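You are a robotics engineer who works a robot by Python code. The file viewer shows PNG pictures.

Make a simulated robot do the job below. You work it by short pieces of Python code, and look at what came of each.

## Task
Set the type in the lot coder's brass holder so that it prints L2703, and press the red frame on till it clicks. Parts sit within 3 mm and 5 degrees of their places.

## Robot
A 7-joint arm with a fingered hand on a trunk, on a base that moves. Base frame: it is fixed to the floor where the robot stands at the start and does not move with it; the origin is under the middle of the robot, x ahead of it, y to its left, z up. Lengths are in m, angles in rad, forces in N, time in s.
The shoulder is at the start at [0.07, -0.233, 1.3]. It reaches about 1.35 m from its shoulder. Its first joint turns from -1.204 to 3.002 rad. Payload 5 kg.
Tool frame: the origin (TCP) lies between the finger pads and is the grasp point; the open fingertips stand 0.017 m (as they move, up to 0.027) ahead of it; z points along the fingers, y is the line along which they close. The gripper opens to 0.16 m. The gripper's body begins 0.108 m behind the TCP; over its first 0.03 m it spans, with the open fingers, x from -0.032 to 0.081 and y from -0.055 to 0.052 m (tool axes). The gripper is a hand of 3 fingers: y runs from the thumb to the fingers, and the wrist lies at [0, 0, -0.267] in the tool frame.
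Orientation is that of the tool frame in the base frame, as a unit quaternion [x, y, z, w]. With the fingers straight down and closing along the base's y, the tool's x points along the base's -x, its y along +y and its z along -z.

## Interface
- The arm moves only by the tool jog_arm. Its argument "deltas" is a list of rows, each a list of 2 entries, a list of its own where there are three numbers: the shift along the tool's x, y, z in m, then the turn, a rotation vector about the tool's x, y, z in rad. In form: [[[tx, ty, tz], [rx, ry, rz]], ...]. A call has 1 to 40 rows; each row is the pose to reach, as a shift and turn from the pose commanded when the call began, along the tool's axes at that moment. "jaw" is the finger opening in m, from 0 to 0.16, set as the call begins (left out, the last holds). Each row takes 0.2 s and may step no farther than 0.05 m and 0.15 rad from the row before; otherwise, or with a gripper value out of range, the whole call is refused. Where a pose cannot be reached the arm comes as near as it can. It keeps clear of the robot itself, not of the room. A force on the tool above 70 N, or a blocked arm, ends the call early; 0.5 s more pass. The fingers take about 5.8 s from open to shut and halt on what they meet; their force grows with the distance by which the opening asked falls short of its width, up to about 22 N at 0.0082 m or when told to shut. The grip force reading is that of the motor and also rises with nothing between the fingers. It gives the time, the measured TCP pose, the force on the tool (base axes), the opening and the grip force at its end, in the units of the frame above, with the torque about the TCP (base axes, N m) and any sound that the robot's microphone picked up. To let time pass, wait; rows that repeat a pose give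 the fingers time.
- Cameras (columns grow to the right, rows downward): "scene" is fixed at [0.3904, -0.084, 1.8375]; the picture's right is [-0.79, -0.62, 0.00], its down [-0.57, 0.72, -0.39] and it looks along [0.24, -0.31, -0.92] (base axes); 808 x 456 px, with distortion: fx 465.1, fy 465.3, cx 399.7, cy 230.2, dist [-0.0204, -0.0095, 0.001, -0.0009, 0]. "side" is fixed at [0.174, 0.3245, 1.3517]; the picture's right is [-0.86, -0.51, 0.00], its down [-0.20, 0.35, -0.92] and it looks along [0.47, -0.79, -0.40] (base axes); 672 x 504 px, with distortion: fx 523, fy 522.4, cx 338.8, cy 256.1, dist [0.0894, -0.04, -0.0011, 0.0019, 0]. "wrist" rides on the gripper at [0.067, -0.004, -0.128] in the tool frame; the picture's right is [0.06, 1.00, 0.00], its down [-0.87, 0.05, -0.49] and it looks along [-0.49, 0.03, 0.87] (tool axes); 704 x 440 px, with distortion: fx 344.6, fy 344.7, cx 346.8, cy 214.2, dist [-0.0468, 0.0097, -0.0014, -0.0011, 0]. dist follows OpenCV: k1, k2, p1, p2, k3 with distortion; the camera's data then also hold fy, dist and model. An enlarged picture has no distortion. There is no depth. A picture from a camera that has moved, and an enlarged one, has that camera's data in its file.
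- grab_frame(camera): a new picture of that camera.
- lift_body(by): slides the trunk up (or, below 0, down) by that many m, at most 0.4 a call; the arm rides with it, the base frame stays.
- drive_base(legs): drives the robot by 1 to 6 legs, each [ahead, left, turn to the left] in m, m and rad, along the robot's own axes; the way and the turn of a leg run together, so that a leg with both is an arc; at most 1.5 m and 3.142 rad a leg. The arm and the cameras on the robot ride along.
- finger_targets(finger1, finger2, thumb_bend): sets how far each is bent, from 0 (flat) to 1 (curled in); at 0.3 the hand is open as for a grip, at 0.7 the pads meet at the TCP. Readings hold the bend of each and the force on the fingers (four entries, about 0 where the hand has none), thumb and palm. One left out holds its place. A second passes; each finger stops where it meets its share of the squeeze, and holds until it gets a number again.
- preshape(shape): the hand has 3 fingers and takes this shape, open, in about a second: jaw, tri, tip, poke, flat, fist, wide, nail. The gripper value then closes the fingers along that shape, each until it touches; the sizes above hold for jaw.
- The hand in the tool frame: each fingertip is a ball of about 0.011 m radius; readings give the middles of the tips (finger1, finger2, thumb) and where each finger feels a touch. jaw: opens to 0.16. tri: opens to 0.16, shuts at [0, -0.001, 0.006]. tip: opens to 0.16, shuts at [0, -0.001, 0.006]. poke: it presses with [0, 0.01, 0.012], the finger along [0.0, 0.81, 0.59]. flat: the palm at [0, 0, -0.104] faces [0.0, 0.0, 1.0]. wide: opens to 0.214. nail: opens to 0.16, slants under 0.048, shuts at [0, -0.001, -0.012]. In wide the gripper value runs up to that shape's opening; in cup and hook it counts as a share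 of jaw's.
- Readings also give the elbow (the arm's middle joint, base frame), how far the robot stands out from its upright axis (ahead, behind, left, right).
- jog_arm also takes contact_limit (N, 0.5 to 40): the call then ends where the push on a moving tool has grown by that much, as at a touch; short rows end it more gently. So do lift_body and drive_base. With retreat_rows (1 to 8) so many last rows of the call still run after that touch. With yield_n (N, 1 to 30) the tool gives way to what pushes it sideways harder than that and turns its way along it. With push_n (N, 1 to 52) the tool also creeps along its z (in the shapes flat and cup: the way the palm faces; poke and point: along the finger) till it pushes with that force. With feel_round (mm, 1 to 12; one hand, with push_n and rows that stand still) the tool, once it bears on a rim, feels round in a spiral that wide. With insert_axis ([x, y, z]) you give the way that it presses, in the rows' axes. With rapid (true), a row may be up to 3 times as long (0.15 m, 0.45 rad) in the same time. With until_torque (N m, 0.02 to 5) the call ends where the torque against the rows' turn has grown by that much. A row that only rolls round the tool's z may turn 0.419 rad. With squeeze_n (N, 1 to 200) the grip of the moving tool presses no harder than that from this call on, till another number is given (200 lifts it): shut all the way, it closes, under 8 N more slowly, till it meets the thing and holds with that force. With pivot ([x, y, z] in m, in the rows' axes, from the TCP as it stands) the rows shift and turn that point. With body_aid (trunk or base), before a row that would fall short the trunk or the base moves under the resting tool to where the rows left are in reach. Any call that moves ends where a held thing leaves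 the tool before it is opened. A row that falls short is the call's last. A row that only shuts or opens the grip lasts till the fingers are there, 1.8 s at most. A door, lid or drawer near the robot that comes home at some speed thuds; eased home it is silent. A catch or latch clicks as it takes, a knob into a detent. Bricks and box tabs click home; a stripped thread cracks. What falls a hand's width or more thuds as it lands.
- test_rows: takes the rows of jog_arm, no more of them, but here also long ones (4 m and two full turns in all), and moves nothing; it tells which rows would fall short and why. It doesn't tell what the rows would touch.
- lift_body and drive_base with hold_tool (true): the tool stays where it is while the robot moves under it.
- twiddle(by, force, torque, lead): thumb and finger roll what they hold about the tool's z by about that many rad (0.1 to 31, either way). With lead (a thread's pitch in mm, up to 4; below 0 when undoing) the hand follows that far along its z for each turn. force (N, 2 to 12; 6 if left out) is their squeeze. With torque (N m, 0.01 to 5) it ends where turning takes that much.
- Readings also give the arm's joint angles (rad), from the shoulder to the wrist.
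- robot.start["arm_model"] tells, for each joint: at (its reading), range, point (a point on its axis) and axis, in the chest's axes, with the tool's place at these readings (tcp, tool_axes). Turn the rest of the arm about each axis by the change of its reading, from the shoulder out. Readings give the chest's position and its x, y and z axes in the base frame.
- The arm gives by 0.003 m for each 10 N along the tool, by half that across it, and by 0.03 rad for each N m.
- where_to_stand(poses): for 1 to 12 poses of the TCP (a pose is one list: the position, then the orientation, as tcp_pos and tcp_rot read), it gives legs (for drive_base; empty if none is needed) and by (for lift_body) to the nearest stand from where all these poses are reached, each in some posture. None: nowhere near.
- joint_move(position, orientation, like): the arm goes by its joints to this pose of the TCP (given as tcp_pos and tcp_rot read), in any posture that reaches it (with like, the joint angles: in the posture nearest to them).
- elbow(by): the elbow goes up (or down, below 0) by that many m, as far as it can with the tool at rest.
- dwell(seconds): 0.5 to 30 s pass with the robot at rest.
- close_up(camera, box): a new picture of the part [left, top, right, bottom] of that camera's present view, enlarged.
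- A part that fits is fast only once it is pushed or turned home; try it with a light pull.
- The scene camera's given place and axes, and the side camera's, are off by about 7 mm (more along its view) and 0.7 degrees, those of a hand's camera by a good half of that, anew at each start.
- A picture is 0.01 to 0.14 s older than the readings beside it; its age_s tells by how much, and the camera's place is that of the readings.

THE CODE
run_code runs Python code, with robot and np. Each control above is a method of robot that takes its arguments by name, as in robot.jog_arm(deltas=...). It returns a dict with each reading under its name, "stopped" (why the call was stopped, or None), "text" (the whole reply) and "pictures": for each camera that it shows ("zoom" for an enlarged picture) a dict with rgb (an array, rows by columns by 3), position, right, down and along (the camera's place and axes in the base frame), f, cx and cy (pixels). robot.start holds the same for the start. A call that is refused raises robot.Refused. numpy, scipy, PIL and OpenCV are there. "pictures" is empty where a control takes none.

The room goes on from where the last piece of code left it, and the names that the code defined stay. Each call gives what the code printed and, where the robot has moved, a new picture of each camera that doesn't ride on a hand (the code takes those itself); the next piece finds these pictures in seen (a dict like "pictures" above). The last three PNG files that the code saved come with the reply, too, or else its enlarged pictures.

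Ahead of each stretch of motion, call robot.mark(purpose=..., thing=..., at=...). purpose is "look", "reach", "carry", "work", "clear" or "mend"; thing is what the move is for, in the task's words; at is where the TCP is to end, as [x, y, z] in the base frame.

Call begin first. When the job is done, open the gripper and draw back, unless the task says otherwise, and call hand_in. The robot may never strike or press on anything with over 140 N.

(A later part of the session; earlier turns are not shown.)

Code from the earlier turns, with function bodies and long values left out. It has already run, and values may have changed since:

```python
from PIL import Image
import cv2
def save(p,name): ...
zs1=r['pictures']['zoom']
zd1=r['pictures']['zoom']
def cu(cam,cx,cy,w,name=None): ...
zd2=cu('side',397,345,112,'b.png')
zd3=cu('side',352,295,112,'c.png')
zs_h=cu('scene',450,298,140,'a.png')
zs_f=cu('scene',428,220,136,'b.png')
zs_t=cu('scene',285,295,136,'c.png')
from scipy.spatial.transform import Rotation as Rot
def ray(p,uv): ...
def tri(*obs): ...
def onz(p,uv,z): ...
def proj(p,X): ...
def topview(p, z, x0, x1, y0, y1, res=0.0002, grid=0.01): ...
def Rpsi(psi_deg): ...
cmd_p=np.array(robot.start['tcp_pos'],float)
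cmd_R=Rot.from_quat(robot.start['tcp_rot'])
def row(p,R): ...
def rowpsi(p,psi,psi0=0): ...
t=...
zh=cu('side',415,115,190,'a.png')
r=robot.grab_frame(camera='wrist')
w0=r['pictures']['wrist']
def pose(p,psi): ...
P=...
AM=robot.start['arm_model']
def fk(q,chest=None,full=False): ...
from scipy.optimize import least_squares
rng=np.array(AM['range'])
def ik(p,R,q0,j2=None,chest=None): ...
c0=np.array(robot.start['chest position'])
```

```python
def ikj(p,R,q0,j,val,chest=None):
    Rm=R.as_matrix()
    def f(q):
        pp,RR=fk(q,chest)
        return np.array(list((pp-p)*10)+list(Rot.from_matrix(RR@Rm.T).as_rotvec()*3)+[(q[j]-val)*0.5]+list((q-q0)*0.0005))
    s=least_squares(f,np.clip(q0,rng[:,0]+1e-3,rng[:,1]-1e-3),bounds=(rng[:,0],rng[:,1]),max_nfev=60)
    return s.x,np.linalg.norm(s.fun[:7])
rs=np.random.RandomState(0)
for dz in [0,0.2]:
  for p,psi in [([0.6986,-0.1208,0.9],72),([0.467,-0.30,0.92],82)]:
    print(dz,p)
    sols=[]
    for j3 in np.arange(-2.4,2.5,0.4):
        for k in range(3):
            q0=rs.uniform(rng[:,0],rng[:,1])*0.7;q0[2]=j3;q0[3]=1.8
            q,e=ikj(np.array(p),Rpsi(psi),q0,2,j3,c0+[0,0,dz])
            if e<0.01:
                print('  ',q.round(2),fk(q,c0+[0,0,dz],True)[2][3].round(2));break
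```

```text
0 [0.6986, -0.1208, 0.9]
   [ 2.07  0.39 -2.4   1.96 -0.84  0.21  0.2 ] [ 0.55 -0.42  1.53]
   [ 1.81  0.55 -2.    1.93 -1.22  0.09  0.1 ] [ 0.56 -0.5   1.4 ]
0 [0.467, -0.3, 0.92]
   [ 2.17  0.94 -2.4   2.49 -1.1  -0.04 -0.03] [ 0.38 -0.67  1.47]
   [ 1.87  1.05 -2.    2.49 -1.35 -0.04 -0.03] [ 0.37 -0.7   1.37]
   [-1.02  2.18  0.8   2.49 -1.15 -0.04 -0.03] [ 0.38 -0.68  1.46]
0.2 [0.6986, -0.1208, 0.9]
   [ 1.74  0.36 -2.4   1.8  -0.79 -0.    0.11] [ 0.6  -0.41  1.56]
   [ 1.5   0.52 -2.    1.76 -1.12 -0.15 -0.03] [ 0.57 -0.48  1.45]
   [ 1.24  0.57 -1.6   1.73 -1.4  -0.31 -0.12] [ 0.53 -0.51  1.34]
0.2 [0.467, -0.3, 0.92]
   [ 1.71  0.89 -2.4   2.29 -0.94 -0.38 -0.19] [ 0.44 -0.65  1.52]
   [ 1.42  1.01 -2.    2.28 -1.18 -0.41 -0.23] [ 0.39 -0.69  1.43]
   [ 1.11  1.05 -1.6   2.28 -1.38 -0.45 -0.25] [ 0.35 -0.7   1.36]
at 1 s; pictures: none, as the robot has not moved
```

```python
S0=robot.start['pictures']['scene'];D0=robot.start['pictures']['side']
print('sign',tri((S0,(330,23)),(D0,(243,114))),tri((S0,(240,172)),(D0,(131,244))))
print('table corners',tri((S0,(393,90)),(D0,(298,231))),tri((S0,(563,231)),(D0,(510,294))),onz(S0,(10,390),0.872))
print('pull block top corners',tri((zs1,(308,79)),(zd1,(207,13))),'bottom',tri((zs1,(337,115)),(zd1,(232,164))),tri((zs1,(393,68)),(zd1,(323,124))))
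KP=[([0.6986,-0.1208,0.9],72),([0.7688,-0.0476,0.9],82),([0.7688,-0.0476,1.0],82),([0.457,-0.372,0.92],82),([0.467,-0.30,0.98],82),([0.608,-0.466,0.89],90)]
def inrobot(p,psi,b):
    return Rot.from_euler('z',-b[2],degrees=True).apply(np.array(p)-[b[0],b[1],0]),psi-b[2]
for b in [(0,0.45,0),(0,0.3,15),(-0.05,0.25,20),(-0.05,0.2,25),(-0.1,0.1,30),(-0.1,0.0,38)]:
  for dz in [0]:
    print(b,dz,'tool lands',Rot.from_euler('z',b[2],degrees=True).apply(cmd_p)+[b[0],b[1],0])
    for p,psi in KP:
        pr,ps=inrobot(p,psi,b)
        q,e=ikj(pr,Rpsi(ps),np.array(AM['at']),2,2.4,c0+[0,0,dz])
        el=Rot.from_euler('z',b[2],degrees=True).apply(fk(q,c0+[0,0,dz],True)[2][3])+[b[0],b[1],0]
        print('  ',p,q.round(2),round(e,3),el.round(2))
```

```text
sign (array([ 0.9344, -0.5622,  1.1787]), [0.0001, 0.0001]) (array([ 0.9712, -0.2675,  0.9752]), [0.0029, 0.0029])
table corners (array([ 0.9043, -0.7091,  0.8702]), [0.0015, 0.0015]) (array([ 0.3521, -0.6364,  0.8686]), [0.0, 0.0]) [1.045  0.3481 0.872 ]
pull block top corners (array([ 0.8057, -0.1415,  0.9559]), [0.0021, 0.0021]) bottom (array([ 0.8082, -0.1415,  0.8778]), [0.0009, 0.0009]) (array([ 0.8025, -0.1892,  0.8751]), [0.0003, 0.0003])
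(0, 0.45, 0) 0 tool lands [ 0.6122 -0.2887  1.0756]
   [0.6986, -0.1208, 0.9] [2.1  0.04 2.4  1.79 0.65 0.36 0.11] 0.0 [0.57 0.17 1.56]
   [0.7688, -0.0476, 0.9] [ 2.04 -0.09  2.4   1.7   0.75  0.38  0.14] 0.0 [0.58 0.24 1.53]
   [0.7688, -0.0476, 1.0] [ 2.2  -0.09  2.4   1.73  0.74  0.51  0.12] 0.0 [0.54 0.24 1.6 ]
   [0.457, -0.372, 0.92] [ 2.65  0.74  2.4   1.84 -0.14  0.44 -0.91] 0.0 [ 0.28 -0.18  1.64]
   [0.467, -0.3, 0.98] [ 2.71  0.59  2.4   1.98 -0.1   0.44 -0.81] 0.0 [ 0.28 -0.12  1.7 ]
   [0.608, -0.466, 0.89] [ 2.16  0.64  2.4   1.36  0.41  0.65 -0.63] 0.0 [ 0.45 -0.14  1.52]
(0, 0.3, 15) 0 tool lands [ 0.7825 -0.2551  1.0756]
   [0.6986, -0.1208, 0.9] [2.22 0.14 2.4  2.05 0.51 0.24 0.12] 0.0 [0.6  0.11 1.61]
   [0.7688, -0.0476, 0.9] [ 2.13 -0.01  2.4   1.93  0.65  0.28  0.16] 0.0 [0.61 0.2  1.57]
   [0.7688, -0.0476, 1.0] [ 2.31 -0.02  2.4   1.96  0.59  0.43  0.13] 0.0 [0.55 0.19 1.66]
   [0.457, -0.372, 0.92] [ 2.97  0.75  2.06  2.15 -0.18  0.23 -0.85] 0.171 [ 0.32 -0.28  1.68]
   [0.467, -0.3, 0.98] [ 2.97  0.6   2.15  2.28 -0.17  0.26 -0.74] 0.13 [ 0.31 -0.21  1.73]
   [0.608, -0.466, 0.89] [ 2.97  1.01  2.33  1.73 -0.51  0.41 -1.11] 0.037 [ 0.33 -0.36  1.57]
(-0.05, 0.25, 20) 0 tool lands [ 0.7779 -0.2348  1.0756]
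   [0.6986, -0.1208, 0.9] [2.21 0.17 2.4  2.   0.51 0.27 0.2 ] 0.0 [0.56 0.1  1.61]
   [0.7688, -0.0476, 0.9] [2.12 0.03 2.4  1.87 0.63 0.32 0.25] 0.0 [0.57 0.18 1.57]
   [0.7688, -0.0476, 1.0] [2.3  0.03 2.4  1.91 0.58 0.46 0.21] 0.0 [0.52 0.17 1.65]
   [0.457, -0.372, 0.92] [ 2.97  0.75  2.06  2.17 -0.18  0.22 -0.76] 0.173 [ 0.31 -0.3   1.68]
   [0.467, -0.3, 0.98] [ 2.97  0.6   2.16  2.29 -0.18  0.25 -0.65] 0.125 [ 0.3  -0.23  1.73]
   [0.608, -0.466, 0.89] [ 2.97  0.99  2.29  1.75 -0.46  0.41 -1.01] 0.059 [ 0.33 -0.37  1.58]
(-0.05, 0.2, 25) 0 tool lands [ 0.817  -0.2108  1.0756]
   [0.6986, -0.1208, 0.9] [2.25 0.2  2.4  2.06 0.46 0.23 0.22] 0.0 [0.57 0.08 1.62]
   [0.7688, -0.0476, 0.9] [2.15 0.06 2.4  1.93 0.6  0.29 0.27] 0.0 [0.57 0.17 1.58]
   [0.7688, -0.0476, 1.0] [2.34 0.06 2.4  1.96 0.53 0.44 0.23] 0.0 [0.52 0.15 1.67]
   [0.457, -0.372, 0.92] [ 2.97  0.72  1.97  2.25 -0.1   0.16 -0.71] 0.22 [ 0.35 -0.3   1.69]
   [0.467, -0.3, 0.98] [ 2.97  0.56  2.08  2.36 -0.11  0.2  -0.59] 0.166 [ 0.34 -0.24  1.74]
   [0.608, -0.466, 0.89] [ 2.97  0.92  2.14  1.85 -0.31  0.38 -0.9 ] 0.131 [ 0.38 -0.37  1.61]
(-0.1, 0.1, 30) 0 tool lands [ 0.7995 -0.2336  1.0756]
   [0.6986, -0.1208, 0.9] [2.2  0.13 2.4  2.01 0.53 0.26 0.4 ] 0.0 [0.53 0.08 1.6 ]
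   [0.7688, -0.0476, 0.9] [2.12 0.03 2.4  1.85 0.64 0.33 0.44] 0.0 [0.53 0.14 1.57]
   [0.7688, -0.0476, 1.0] [2.29 0.03 2.4  1.88 0.59 0.47 0.4 ] 0.0 [0.48 0.12 1.65]
   [0.457, -0.372, 0.92] [ 2.97  0.71  2.07  2.32 -0.17  0.1  -0.55] 0.169 [ 0.35 -0.36  1.69]
   [0.467, -0.3, 0.98] [ 2.97  0.57  2.2   2.41 -0.18  0.16 -0.41] 0.101 [ 0.33 -0.3   1.75]
   [0.608, -0.466, 0.89] [ 2.97  0.9   2.19  1.92 -0.34  0.33 -0.77] 0.108 [ 0.37 -0.43  1.61]
(-0.1, 0.0, 38) 0 tool lands [ 0.8372 -0.2052  1.0756]
   [0.6986, -0.1208, 0.9] [2.23 0.15 2.4  2.07 0.5  0.23 0.5 ] 0.0 [0.52 0.05 1.61]
   [0.7688, -0.0476, 0.9] [2.14 0.06 2.4  1.88 0.61 0.31 0.52] 0.0 [0.52 0.11 1.57]
   [0.7688, -0.0476, 1.0] [2.32 0.05 2.4  1.92 0.55 0.46 0.49] 0.0 [0.47 0.08 1.66]
   [0.457, -0.372, 0.92] [ 2.97  0.69  2.02  2.44 -0.13  0.   -0.42] 0.195 [ 0.4  -0.39  1.7 ]
   [0.467, -0.3, 0.98] [ 2.97  0.54  2.18  2.51 -0.16  0.09 -0.26] 0.113 [ 0.37 -0.32  1.75]
   [0.608, -0.466, 0.89] [ 2.93  0.82  2.07  2.06 -0.17  0.25 -0.62] 0.169 [ 0.44 -0.42  1.64]
at 1 s; pictures: none, as the robot has not moved
```

```python
PATH=[([0.6986,-0.1208,1.02],72),([0.6986,-0.1208,0.89],72),([0.6986,-0.1208,0.96],72),([0.457,-0.372,0.96],82),([0.457,-0.372,0.91],82),([0.457,-0.372,0.97],82),
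([0.7457,-0.1386,0.98],73),([0.7457,-0.1386,0.89],73),([0.6,-0.24,0.98],-10),([0.46,-0.348,0.96],-98),([0.46,-0.348,0.91],-98),([0.6,-0.24,0.98],-10),([0.7615,-0.1756,0.89],83),([0.463,-0.325,0.97],82),([0.6,-0.2,0.98],140),
([0.7688,-0.0476,1.0],179),([0.7688,-0.0476,0.89],179),([0.467,-0.30,0.97],82),([0.467,-0.30,0.91],82),([0.608,-0.466,0.95],90),([0.608,-0.466,0.88],90),([0.46,-0.348,0.97],82)]
for b in [(-0.05,0.2,20),(-0.05,0.15,25),(-0.1,0.15,25),(-0.05,0.1,30),(-0.1,0.1,30),(-0.1,0.15,30),(-0.1,0.0,38),(0,0.15,25)]:
    rows=[rowpsi(*inrobot(p,psi,b)) for p,psi in PATH]
    out=[]
    for part in (rows[:12],rows[11:]):
        try: out.append(robot.test_rows(deltas=part)['text'].split('\n')[0])
        except robot.Refused as e: out.append('REF '+str(e))
    print(b,out)
```

```text
(-0.05, 0.2, 20) ['every row is in reach', 'every row is in reach']
(-0.05, 0.15, 25) ['every row is in reach', 'every row is in reach']
(-0.1, 0.15, 25) ['every row is in reach', 'every row is in reach']
(-0.05, 0.1, 30) ['every row is in reach', 'every row is in reach']
(-0.1, 0.1, 30) ['every row is in reach', 'every row is in reach']
(-0.1, 0.15, 30) ['every row is in reach', 'every row is in reach']
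(-0.1, 0.0, 38) ['every row is in reach', 'every row is in reach']
(0, 0.15, 25) ['every row is in reach', 'every row is in reach']
at 1 s; pictures: scene, side
```

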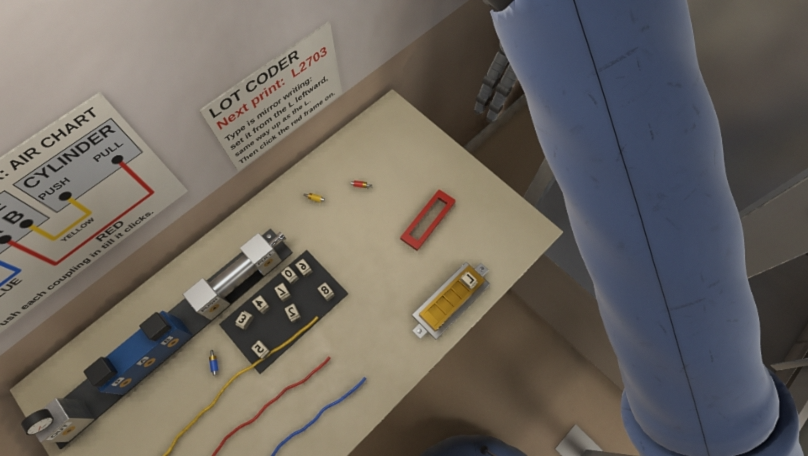

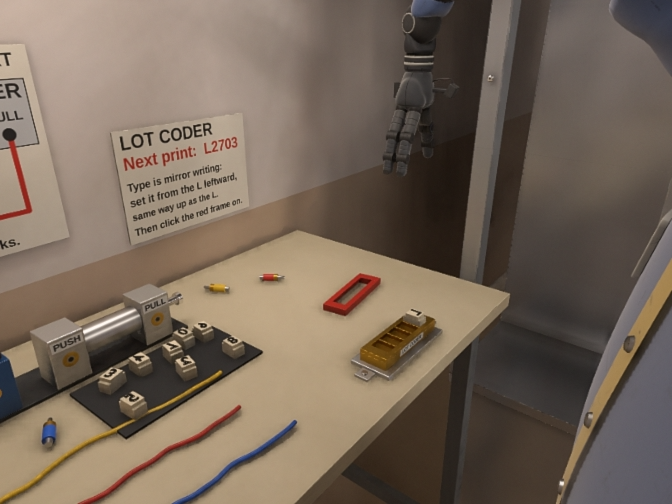

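```python
robot.mark(purpose='reach',thing='type 2',at=[0.6986,-0.1208,0.90])
r=robot.drive_base(legs=[[-0.066,0.169,float(np.radians(25))]]); last=r; print(r['text'])
print(r['pictures'].keys())
```

```text
clock: 2.7
tcp_pos: [0.7714, -0.2644, 1.0731]
tcp_rot: [-0.217, 0.976, 0.003, -0.002]
wrist_force: [-0.5, -0.9, -0.4]
ft_torque: [0.04, 0.01, -0.04]
opening: 0.16
grasp_force: 0.1
shape: tip
bend: [0.3, 0.3, 0.3]
finger forces: [0.0, 0.0, 0.0, 0.0, 0.0, 0.1]
fingertips: [[0.0149, 0.0898, 0.0062], [-0.0156, 0.0898, 0.0061], [0.0006, -0.0923, 0.0043]]
joint angles: [2.316, 0.178, 2.117, 1.751, 0.759, 0.607, 1.166]
elbow: [0.494, 0.0253, 1.6549]
trunk travel left (down, up): [-0.689, 0.251]
robot x, y, heading: [-0.099, 0.1482, 0.436]
stands out: [0.678, 0.28, 0.28, 0.849]
chest position: [-0.0902, 0.1427, 1.2984]
chest axes: [[0.9053, 0.4248, -0.0044], [-0.4248, 0.9053, 0.0062], [0.0066, -0.0038, 1.0]]
dict_keys([])
at 3 s; pictures: scene, side
```

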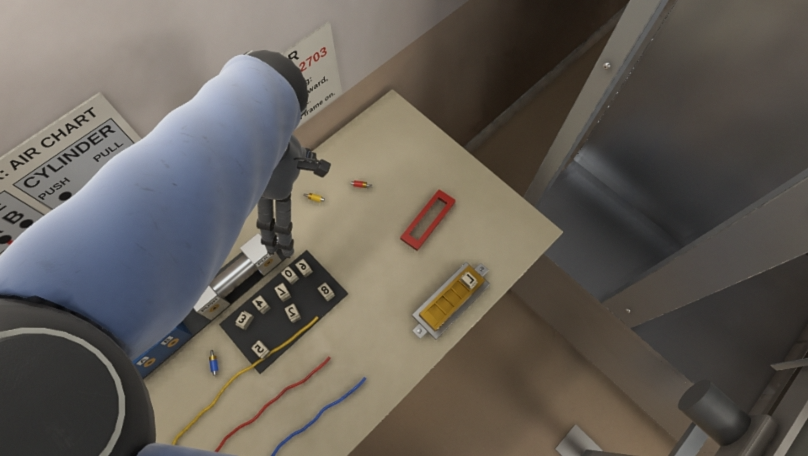

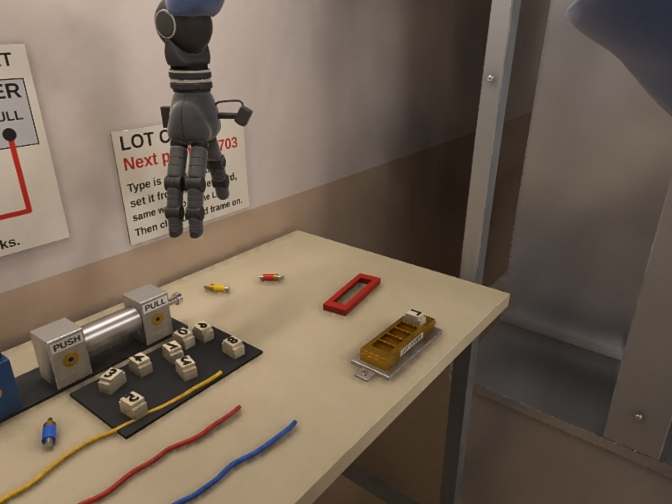

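```python
LOG=[]
def state(r):
    return np.array(r['tcp_pos'],float),Rot.from_quat(r['tcp_rot'])
def psi_of(R):
    y=R.apply([0,1,0]);return np.degrees(np.arctan2(-y[0],y[1]))
def show(r):
    p,R=state(r)
    print('t',r['clock'],'p',p,'psi %.1f'%psi_of(R),'zaxis',R.apply([0,0,1]),'F',r['wrist_force'],'T',r['ft_torque'],'open',r['opening'],'gf',r['grasp_force'],'stop',r['stopped'])
    print('  tips',r['fingertips'],'ff',r['finger forces'],'q',r['joint angles'],'elbow',r['elbow'])
    known=('clock','tcp_','wrist_force','ft_torque','opening','grasp_force','shape','bend','finger forces','fingertips','joint angles','elbow','trunk','robot x','stands out','chest')
    for l in r['text'].split('\n'):
        if not l.startswith(known): print('  >>',l)
def snap(tag):
    w=robot.grab_frame(camera='wrist')['pictures']['wrist']
    LOG.append(dict(tag=tag,w=w,r=last));return w
def path_rows(wps,vmax=0.04,wmax=0.13,blend=0.03,nmin=2):
    """wps: list of (pos, Rotation). Smooth, eased path from the measured pose."""
    p0,R0=state(last)
    P=[p0]+[np.array(w[0],float) for w in wps]
    V=[np.zeros(3)]
    for w in wps:
        v=(R0.inv()*w[1]).as_rotvec();n=np.linalg.norm(v)
        if n>1e-6:
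            alt=v*(1-2*np.pi/n)
            if np.linalg.norm(alt-V[-1])<np.linalg.norm(v-V[-1]): v=alt
        V.append(v)
    K=np.hstack([np.array(P),np.array(V)])
    cost=lambda d: np.maximum(np.linalg.norm(d[...,:3],axis=-1)/vmax,np.linalg.norm(d[...,3:],axis=-1)/wmax)
    pts=[K[0]]
    for i in range(1,len(K)-1):
        a=K[i-1]-K[i];b=K[i+1]-K[i]
        fa=min(0.5,blend/max(np.linalg.norm(a[:3]),1e-6));fb=min(0.5,blend/max(np.linalg.norm(b[:3]),1e-6))
        A=K[i]+a*fa;B=K[i]+b*fb
        for t in np.linspace(0,1,15): pts.append((1-t)**2*A+2*t*(1-t)*K[i]+t*t*B)
    pts.append(K[-1]);pts=np.array(pts)
    s=np.r_[0,np.cumsum(cost(np.diff(pts,axis=0))+1e-9)]
    n=max(nmin,1)
    while True:
        t=(np.arange(n)+0.5);w=np.minimum(1,np.minimum(t,n-t)/2.0)
        if w.sum()>=s[-1]: break
        n+=1
    ss=np.cumsum(w)/w.sum()*s[-1]
    Q=np.stack([np.interp(ss,s,pts[:,k]) for k in range(6)],1)
    return [[list(map(float,R0.inv().apply(q[:3]-p0))),list(map(float,q[3:]))] for q in Q]
def jog(rows,**kw):
    global last
    last=robot.jog_arm(deltas=rows,**kw);show(last);return last
def go(wps,vmax=0.04,wmax=0.13,blend=0.03,nmin=2,**kw):
    rows=path_rows(wps,vmax,wmax,blend,nmin);print('rows',len(rows));return jog(rows,**kw)
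w1=snap('afterdrive');save(w1,'a.png')
zd_hand1=cu('side',195,200,112);r_hand1=last
robot.mark(purpose='reach',thing='type 2',at=[0.6986,-0.1208,0.90])
go([([0.6986,-0.1208,0.965],Rpsi(72))],nmin=18,jaw=0.036)
w2=snap('over2');save(w2,'b.png')
uv=proj(D0,state(last)[0]+[0,0,0.04])[0]
zd_hand2=cu('side',uv[0],uv[1],200,'c.png');r_hand2=last
```

```text
rows 18
t 7.4 p [ 0.6978 -0.1158  0.9692] psi 71.8 zaxis [ 0.0028 -0.0004 -1.    ] F [0.5, -0.1, 0.5] T [-0.03, 0.0, -0.01] open 0.037 gf 0.1 stop None
  tips [[0.0148, 0.0285, 0.0059], [-0.0146, 0.0283, 0.0061], [0.0001, -0.0301, 0.0055]] ff [0.0, 0.0, 0.0, 0.1, 0.1, 0.0] q [2.149, -0.072, 2.173, 2.007, 0.843, 0.304, 0.454] elbow [0.4959, 0.1798, 1.5878]
  >> joints allow a turn about the tool's z of: [2.618, -3.491]
at 7 s; pictures: scene, side, a.png, b.png, c.png
```

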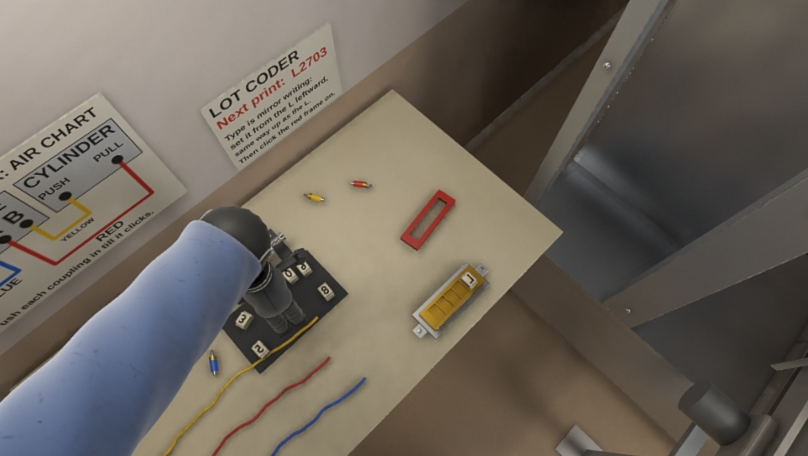

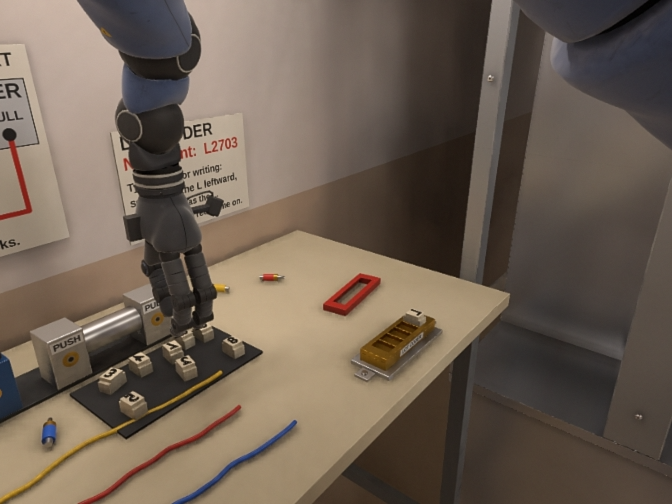

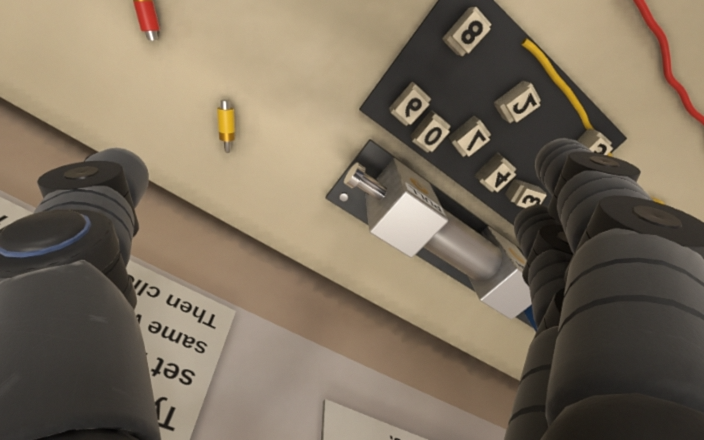

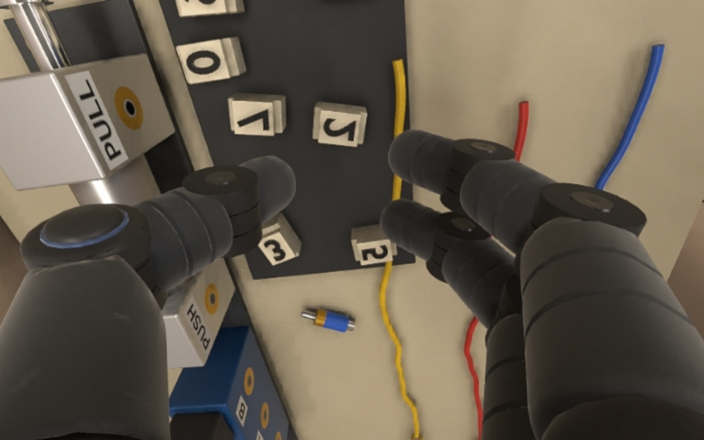

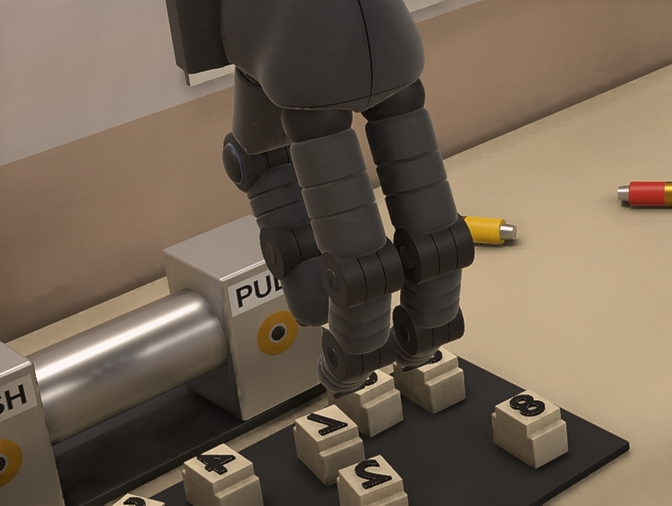

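```python
g=robot.grab_frame(camera='wrist');print(g.keys(),g['text'])
def camR(p): return np.stack([p['right'],p['down'],p['along']],1)
p,R=state(last)
print('cam in tool',R.inv().apply(w2['position']-p),R.inv().as_matrix()@camR(w2))
p1,R1=state(r_hand1);print('w1',R1.inv().apply(w1['position']-p1))
zw2a=cu('wrist',330,175,240,'a.png')
zw2b=cu('wrist',270,90,240,'b.png')
def overlay(pic,circ=[],lines=[],scale=2):
    im=cv2.resize(np.ascontiguousarray(pic['rgb']),None,fx=scale,fy=scale,interpolation=cv2.INTER_CUBIC)
    def poly(X,col,closed):
        q=(proj(pic,X)+0.5)*scale-0.5
        cv2.polylines(im,[np.round(q*16).astype(np.int32)],closed,col,1,cv2.LINE_AA,4)
    for c,rad in circ:
        d=c-pic['position'];n=np.linalg.norm(d);d=d/n;a=np.cross(d,[0.3,0.5,0.1]);a/=np.linalg.norm(a);b=np.cross(d,a)
        t=np.linspace(0,2*np.pi,60)[:,None]
        poly(c+rad/np.sqrt(1-(rad/n)**2)*(np.cos(t)*a+np.sin(t)*b),(0,255,0),True)
    for L in lines: poly(np.array(L),(255,0,255),True)
    return im
def tipsW(r):
    p,R=state(r);return p+R.apply(np.array(r['fingertips']))
Image.fromarray(overlay(zw2a,[(c,0.011) for c in tipsW(last)],scale=1.5)).save('a.png')
Image.fromarray(overlay(w0,[(c,0.011) for c in tipsW(robot.start)],scale=2)).save('c.png')
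```

```text
dict_keys(['stopped', 'text', 'taken', 'pictures']) taken
cam in tool [ 0.0666 -0.0026 -0.1292] [[ 0.0624 -0.8692 -0.4905]
 [ 0.998   0.0543  0.0307]
 [-0.     -0.4915  0.8709]]
w1 [ 0.064  -0.0034 -0.1281]
at 7 s; pictures: b.png, a.png, c.png
```

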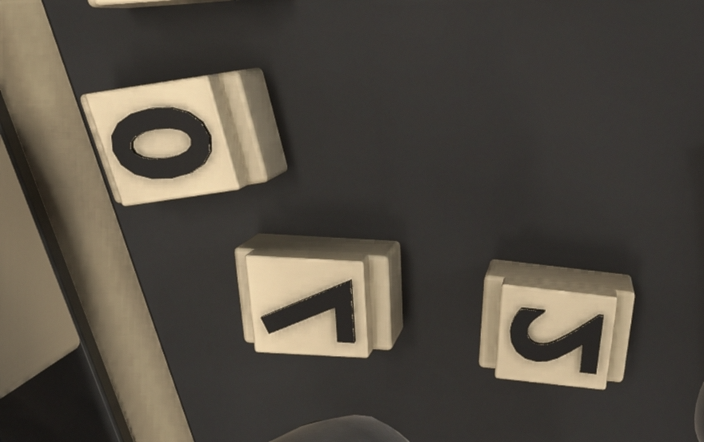

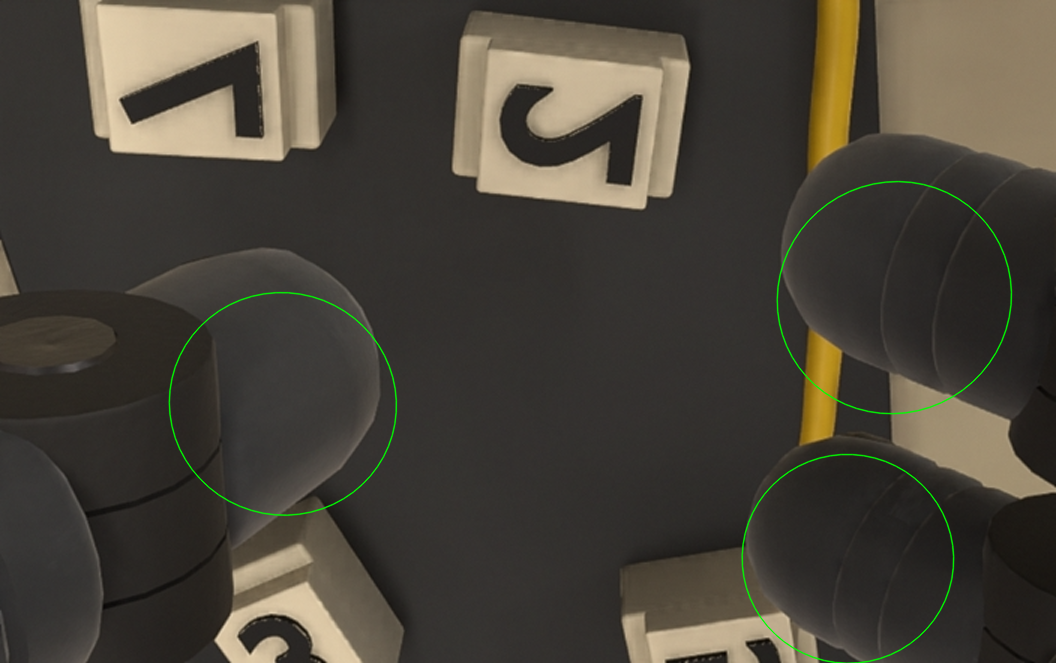

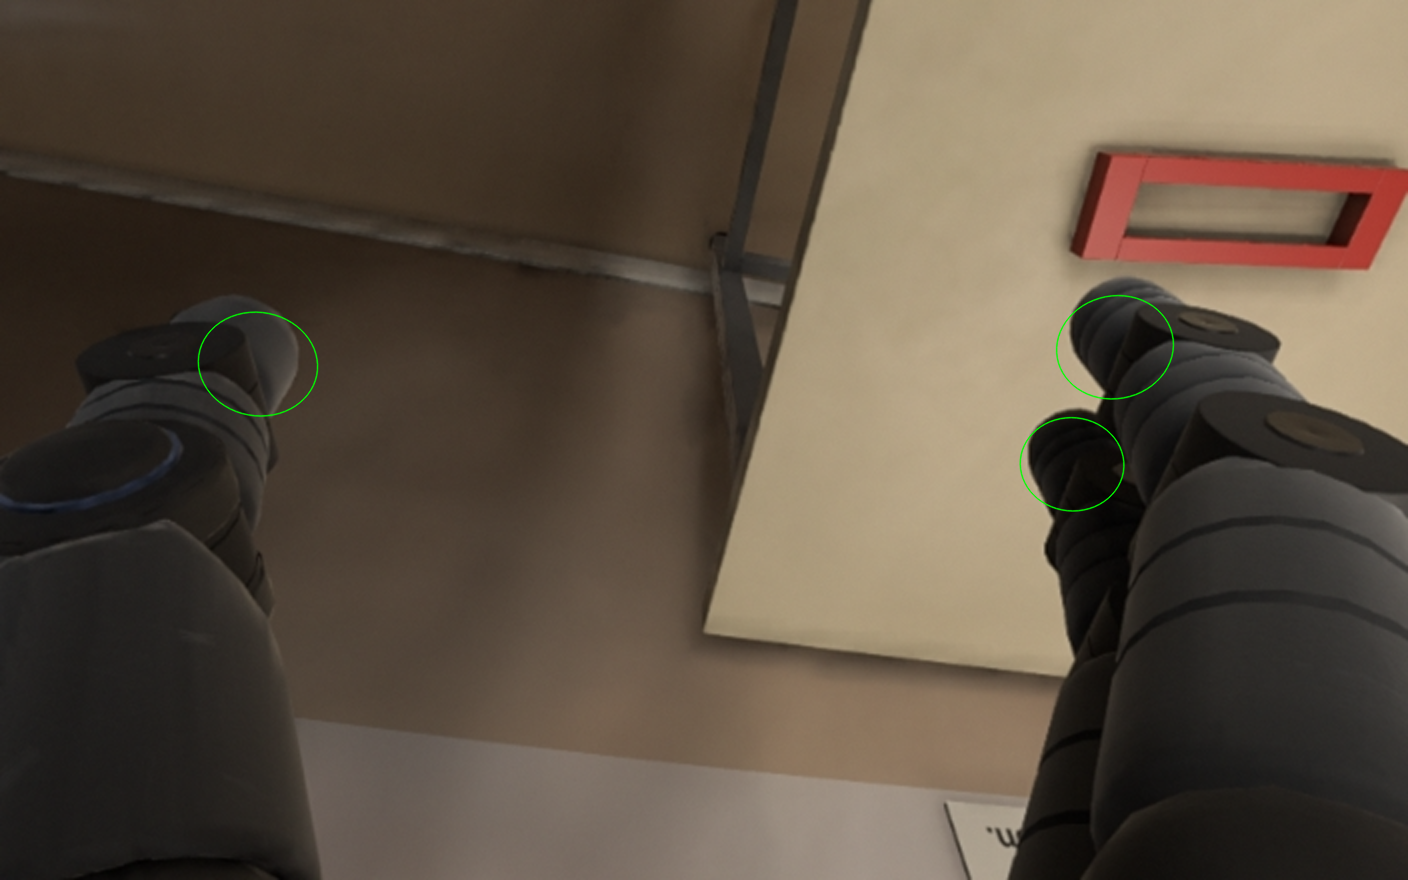

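```python
from scipy import ndimage as ndi
def glyph_px(pic,X,rad=0.016):
    # centroid of the dark glyph enclosed by the light face, found in a rectified patch
    res=0.0001
    im=topview(pic,X[2],X[0]-rad-0.006,X[0]+rad+0.006,X[1]-rad-0.006,X[1]+rad+0.006,res,0).astype(float).mean(2)
    hi=np.percentile(im,92);lo=np.percentile(im,8)
    lab,n=ndi.label(im<(hi+lo)/2)
    border=set(np.r_[lab[0],lab[-1],lab[:,0],lab[:,-1]])
    best=None
    for k in range(1,n+1):
        if k in border: continue
        a=(lab==k).sum()
        if 3000<a<20000 and (best is None or a>best[0]): best=(a,k)
    if best is None: return None
    v,u=ndi.center_of_mass(lab==best[1])
    Y=np.array([X[0]+rad+0.006-v*res,X[1]+rad+0.006-u*res,X[2]])
    return proj(pic,Y)[0],Y,best[0]
G0={'0':[0.7615,-0.1756,0.899],'7':[0.7457,-0.1386,0.899],'2':[0.6986,-0.1208,0.899],'3':[0.7688,-0.0476,0.899],'8':[0.6755,-0.1964,0.899],'4':[0.765,-0.092,0.899],'5':[0.699,-0.026,0.899],'6':[0.749,-0.206,0.899]}
PICS={'zs1':(zs1,'scene'),'zd1':(zd1,'side'),'w1':(w1,'wrist'),'zw2b':(zw2b,'wrist'),'w2':(w2,'wrist')}
OBS=[]
for pn,(pic,cam) in PICS.items():
    for k,X in G0.items():
        g=glyph_px(pic,np.array(X))
        if g: print(pn,k,g[0].round(1),(g[1]-X).round(4),g[2]);OBS.append((pn,k,g[0]))
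print(robot.test_rows(deltas=[[[0,0,0],[0,0,0]]]))
```

```text
zs1 0 [415.3 107.7] [ 0.0001 -0.0002  0.    ] 13675
zs1 7 [393.9 166.9] [-0.0007  0.0001  0.    ] 10110
zs1 2 [425.9 232.9] [0.0008 0.001  0.    ] 12312
zs1 3 [267.1 256. ] [-0.0013 -0.0003  0.    ] 11701
zs1 8 [534.7 161.6] [ 0.0008 -0.0004  0.    ] 16021
zs1 4 [320.4 204.9] [-0.0006  0.0003  0.    ] 12338
zs1 5 [319.9 352.4] [ 0.0004 -0.      0.    ] 12692
zs1 6 [463.   84.6] [-0.0011 -0.0007  0.    ] 12705
zd1 3 [108.8 261.7] [-0.0014  0.0007  0.    ] 16074
zd1 6 [429.9  93.8] [-0.0004 -0.0008  0.    ] 17229
w1 0 [432.6 135.8] [-0.0054 -0.0079  0.    ] 13655
w1 7 [475.7 139.2] [-0.006  -0.0086  0.    ] 9738
w1 2 [524.4 104.6] [-0.0041 -0.0083  0.    ] 12338
w1 8 [471.4  32.2] [-0.003  -0.0084  0.    ] 15750
w1 4 [501.  178.4] [-0.0068 -0.0089  0.    ] 11954
w1 6 [412.7 105.8] [-0.0063 -0.0079  0.    ] 11962
zw2b 0 [161.3 143.2] [-0.0023 -0.0056  0.    ] 14164
zw2b 7 [318.8 311.6] [-0.0031 -0.0061  0.    ] 10573
zw2b 2 [557.6 340.8] [-0.001 -0.006  0.   ] 12252
w2 0 [202.8  62.1] [-0.0021 -0.0058  0.    ] 13556
w2 7 [256.7 119.4] [-0.0031 -0.0063  0.    ] 9783
w2 2 [339.8 129.5] [-0.0009 -0.0062  0.    ] 11946
w2 3 [275.8 249.3] [-0.0049 -0.0084  0.    ] 12228
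w2 5 [374.5 252.8] [-0.0019 -0.0096  0.    ] 12816
{'stopped': None, 'text': 'every row is in reach\nfingertips at the last pose, as now bent (base frame): [[0.665, -0.123, 0.963], [0.674, -0.094, 0.963], [0.725, -0.126, 0.964]]', 'every row is in reach': '', 'fingertips at the last pose, as now bent (base frame)': [[0.665, -0.123, 0.963], [0.674, -0.094, 0.963], [0.725, -0.126, 0.964]], 'pictures': {}}
at 7 s; pictures: scene, side
```

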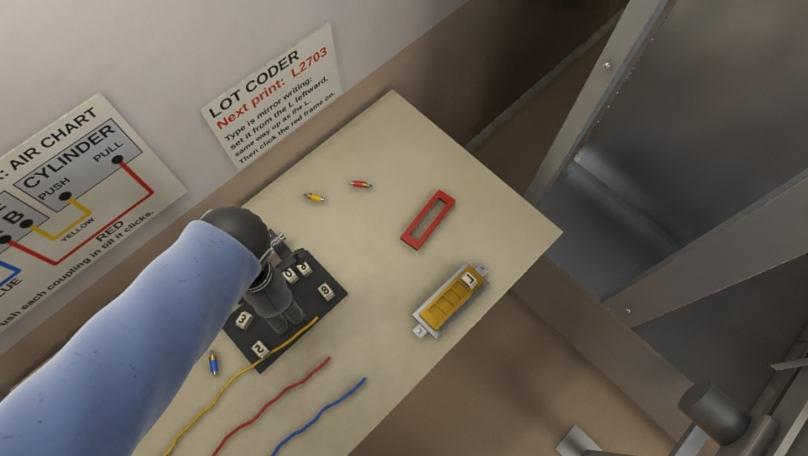

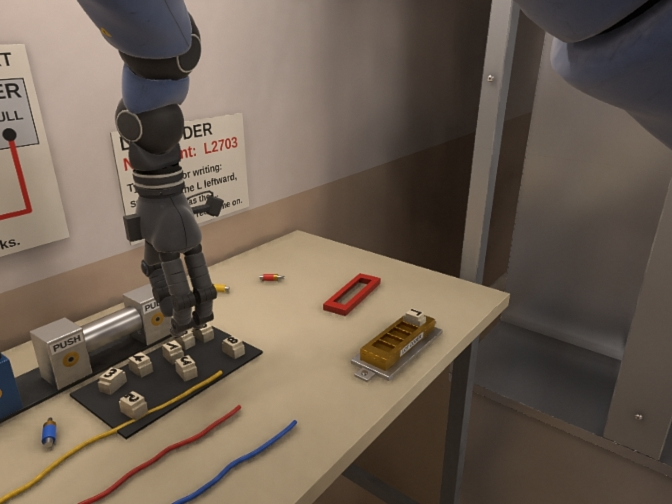

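```python
MNT_t=np.array([0.067,-0.004,-0.128])
MNT_R=Rot.from_matrix(state(last)[1].inv().as_matrix()@camR(w2))
def tool_from_cam(w):
    Rt=Rot.from_matrix(camR(w))*MNT_R.inv();return np.array(w['position'])-Rt.apply(MNT_t),Rt
for w in (w0,w1,w2):
    p,R=tool_from_cam(w);print(p,R.as_quat())
uv=proj(D0,state(last)[0]+[0,0,0.02])[0]
zd_hand2b=cu('side',uv[0],uv[1],112)
def tipsC(w,r):
    p,R=tool_from_cam(w);return p+R.apply(np.array(r['fingertips']))
Image.fromarray(overlay(zh,[(c,0.011) for c in tipsC(w0,robot.start)],scale=1.5)).save('a.png')
Image.fromarray(overlay(zd_hand1,[(c,0.011) for c in tipsC(w1,r_hand1)],scale=1.5)).save('b.png')
Image.fromarray(overlay(zd_hand2b,[(c,0.011) for c in tipsC(w2,last)],scale=1.5)).save('c.png')
```

```text
[ 0.6139 -0.7383  1.0763] [ 0.0001  1.      0.0014 -0.0004]
[ 0.7739 -0.2628  1.0731] [-0.2166  0.9763  0.0021 -0.0021]
[ 0.6966 -0.115   0.9704] [-0.5861  0.8102 -0.001   0.001 ]
at 7 s; pictures: a.png, b.png, c.png
```

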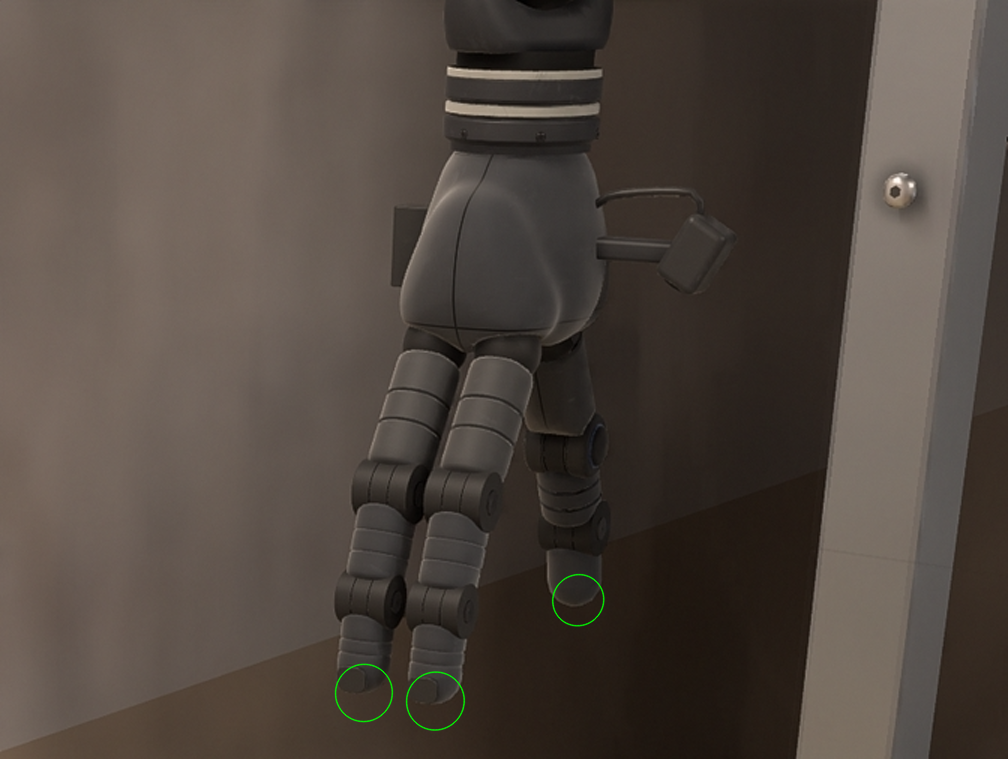

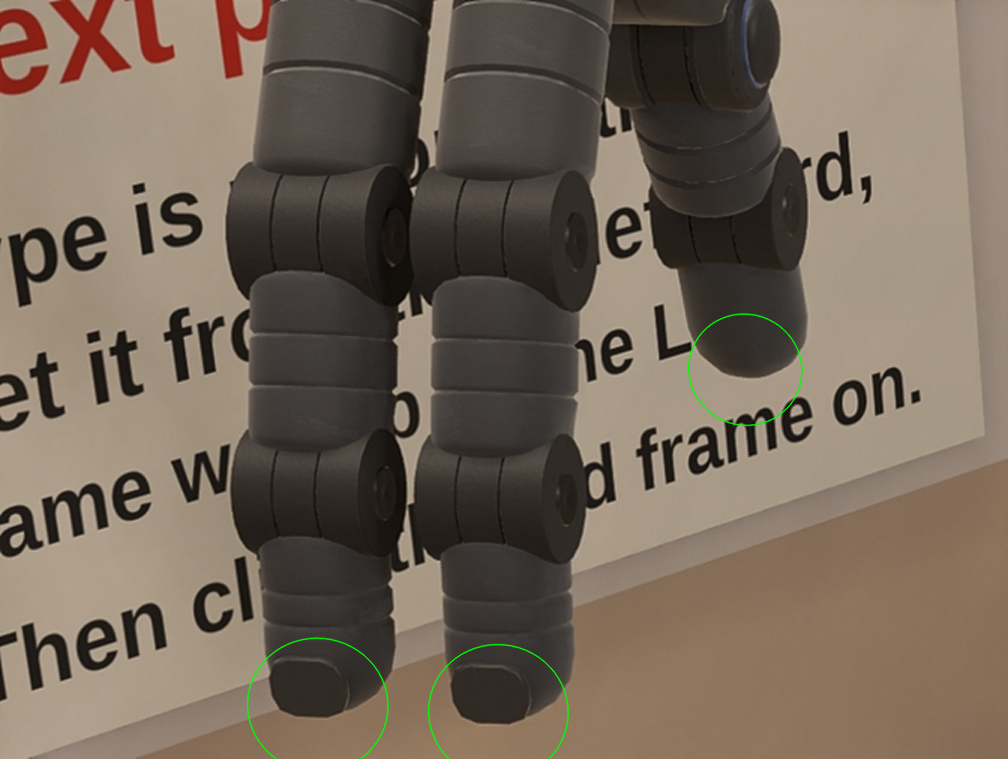

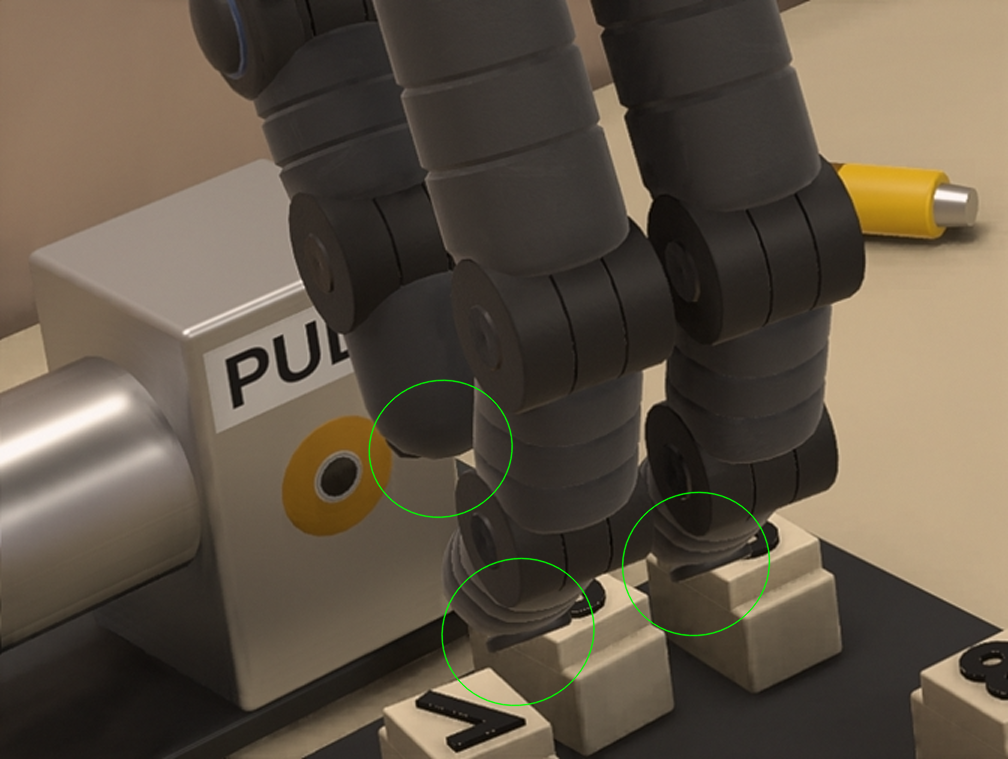

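```python
PICS.update({'zs_h':(zs_h,'scene'),'zs_f':(zs_f,'scene'),'zd2':(zd2,'side'),'zd3':(zd3,'side'),'w0':(w0,'wrist'),'S0':(S0,'scene'),'D0':(D0,'side'),'zh':(zh,'side'),'zdh1':(zd_hand1,'side'),'zdh2':(zd_hand2b,'side'),'zw2a':(zw2a,'wrist'),'zs_t':(zs_t,'scene')})
SG={'zs1':1.0,'w1':0.4,'w2':0.4,'zw2b':1.0}
O=[(pn,'g'+k,uv,SG[pn]) for pn,k,uv in OBS if pn in SG]
for n,a,b in [('hB',(605,128),(564,95)),('hC',(317,414),(272,342)),('hD',(225,319),(115,274))]: O+=[('zs_h',n,a,2),('zd2',n,b,2)]
for n,a,b,c in zip('abcd',[(469,48),(568,112),(342,404),(239,333)],[(384,121),(507,150),(297,345),(162,307)],[(541.8,129.3),(555.8,76.3),None,(683.8,133.8)]):
    O+=[('zs_f','f'+n,a,1.5),('zd3','f'+n,b,1.5)]
    if c: O.append(('w0','f'+n,c,1))
O+=[('w0','tc',(353.3,315.8),1),('S0','tc',(393,90),1),('D0','tc',(298,231),1)]
O+=[('zs1','m1',(475,32),2),('w1','m1',(360,109),1),('zs1','m2',(610,174),2),('zd1','m2',(645,187),2),('zs1','m3',(324,433),2),('zd1','m3',(165,488),2),('w1','m3',(626,139),1),('w2','m3',(414,262),1),('zs1','m4',(190,272),2),('w2','m4',(253,278),1)]
for n,a,b in [('0',(424,102),(359,117)),('8',(641,201),(537,147))]: O+=[('zd1','g'+n,b,2)]
s15=lambda u,v:((u+.5)/1.5-.5,(v+.5)/1.5-.5)
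s2=lambda u,v:((u+.5)/2-.5,(v+.5)/2-.5)
T0=tipsC(w0,robot.start);T1=tipsC(w1,r_hand1);T2=tipsC(w2,last)
KN=[('zh',T0[1],s15(365,667),2),('zh',T0[0],s15(436,676),2),('zh',T0[2],s15(575,580),2),
('zdh1',T1[1],s15(328,652),5),('zdh1',T1[0],s15(508,659),5),('zdh1',T1[2],s15(748,320),5),
('zdh2',T2[2],s15(435,388),6),('zdh2',T2[1],s15(515,572),8),('zdh2',T2[0],s15(700,503),8),
('zw2a',T2[0],s15(892,246),6),('zw2a',T2[1],s15(847,534),6),('zw2a',T2[2],s15(260,372),6),
('w0',T0[2],s2(236,350),2),('w0',T0[0],s2(1128,328),2),('w0',T0[1],s2(1080,454),2)]
CI={'scene':0,'side':1,'wrist':2}
def corr(pic,cam,cal,dp=None):
    c=cal[CI[cam]];Rm=camR(pic);R2=Rm@Rot.from_rotvec(c[3:]).as_matrix()
    q=dict(pic);q['position']=np.array(pic['position'])+Rm@c[:3]+(0 if dp is None else dp);q['right'],q['down'],q['along']=R2.T
    return q
GRP={'w0':0,'w1':1,'w2':2,'zw2a':2,'zw2b':2}
def bundle(verbose=True):
    names=sorted(set(o[1] for o in O));names=[n for n in names if len(set((GRP.get(o[0],PICS[o[0]][1])) for o in O if o[1]==n))>1]
    X0=np.array([tri(*[(PICS[o[0]][0],o[2]) for o in O if o[1]==n])[0] for n in names]);ng=max(GRP.values())+1
    sig=np.array([[.004,.004,.008,.007,.007,.007]]*2+[[.0025,.0025,.005,.004,.004,.004]])
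    def f(x):
        cal=x[:18].reshape(3,6);dp=x[18:18+3*ng].reshape(-1,3);X=x[18+3*ng:].reshape(-1,3)
        C={pn:corr(p,c,cal,dp[GRP[pn]] if pn in GRP else None) for pn,(p,c) in PICS.items()}
        e=[(cal/sig).ravel(),dp.ravel()/0.0008]
        for pn,n,uv,s in O:
            if n in names: e.append((proj(C[pn],X[names.index(n)])[0]-uv)/s)
        for pn,Y,uv,s in KN: e.append((proj(C[pn],Y+(dp[GRP[pn]] if pn in GRP else 0))[0]-uv)/s)
        return np.concatenate(e)
    s=least_squares(f,np.r_[np.zeros(18+3*ng),X0.ravel()],x_scale=0.001,loss='soft_l1',f_scale=2)
    cov=np.sqrt(np.diag(np.linalg.inv(s.jac.T@s.jac)))
    cal=s.x[:18].reshape(3,6);X=dict(zip(names,s.x[18+3*ng:].reshape(-1,3)))
    if verbose:
        print('cal',cal,'\nsd',cov[:18].reshape(3,6),'\ndp',s.x[18:18+3*ng].reshape(-1,3),'rms',np.sqrt((s.fun**2).mean()),'max',abs(s.fun).max())
        for n,sd in zip(names,cov[18+3*ng:].reshape(-1,3)): print(n,X[n],sd)
        print(s.fun[-2*len(KN):].round(1))
    return cal,X
CAL,XB=bundle()
```

```text
cal [[ 0.0017 -0.0007  0.0003 -0.0042 -0.0011 -0.0045]
 [-0.0029  0.0036 -0.0025 -0.0058  0.0035 -0.0048]
 [ 0.0017  0.0039  0.0067 -0.0018  0.0009  0.0059]] 
sd [[0.0034 0.0033 0.0022 0.0032 0.0032 0.0021]
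 [0.0024 0.0027 0.0021 0.0027 0.0024 0.0027]
 [0.0006 0.0006 0.0007 0.0032 0.0029 0.0024]] 
dp [[ 0.0009  0.      0.0001]
 [-0.0008  0.0005  0.0003]
 [ 0.0007 -0.0001 -0.0003]] rms 0.4862242901672027 max 1.5796591345594044
fa [ 0.6335 -0.5434  0.8733] [0.0009 0.0011 0.001 ]
fb [ 0.5863 -0.545   0.8731] [0.0009 0.0011 0.001 ]
fc [ 0.582  -0.3932  0.8729] [0.0009 0.0011 0.0011]
fd [ 0.6296 -0.392   0.8727] [0.0008 0.001  0.001 ]
g0 [ 0.762  -0.1743  0.888 ] [0.0008 0.0007 0.0012]
g2 [ 0.6988 -0.1176  0.8872] [0.0007 0.0008 0.0016]
g3 [ 0.7676 -0.0447  0.8879] [0.001  0.0011 0.0017]
g4 [ 0.7647 -0.089   0.8873] [0.0009 0.001  0.0017]
g5 [ 0.6986 -0.0229  0.8878] [0.0008 0.0011 0.0016]
g6 [ 0.7481 -0.2054  0.8876] [0.0008 0.0008 0.0022]
g7 [ 0.7454 -0.1364  0.887 ] [0.0008 0.0007 0.0015]
g8 [ 0.6761 -0.1959  0.8882] [0.0007 0.0007 0.0012]
hB [ 0.4235 -0.4214  0.8899] [0.001  0.0015 0.0016]
hC [ 0.4434 -0.2721  0.8889] [0.0011 0.0012 0.0015]
hD [ 0.4905 -0.2782  0.8892] [0.001  0.0011 0.0014]
m1 [ 0.7769 -0.2415  0.8634] [0.0016 0.0011 0.005 ]
m2 [ 0.6381 -0.2227  0.8652] [0.0015 0.0015 0.0019]
m3 [0.6707 0.0129 0.8631] [0.001  0.0009 0.0012]
m4 [ 0.8088 -0.0053  0.8623] [0.0017 0.0017 0.0029]
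tc [ 0.9057 -0.7093  0.8597] [0.0025 0.0017 0.0027]
[-0.8  0.7 -0.7  0.5  0.4 -0.6 -0.8 -0.4 -0.7 -0.4 -0.2 -0.1  0.9  0.2  0.6 -0.1 -0.1  0.1  1.1  0.5  0.8 -0.7  0.2 -0.6 -0.8  0.3 -1.   0.5 -0.1 -0.3]
at 7 s; pictures: none, as the robot has not moved
```

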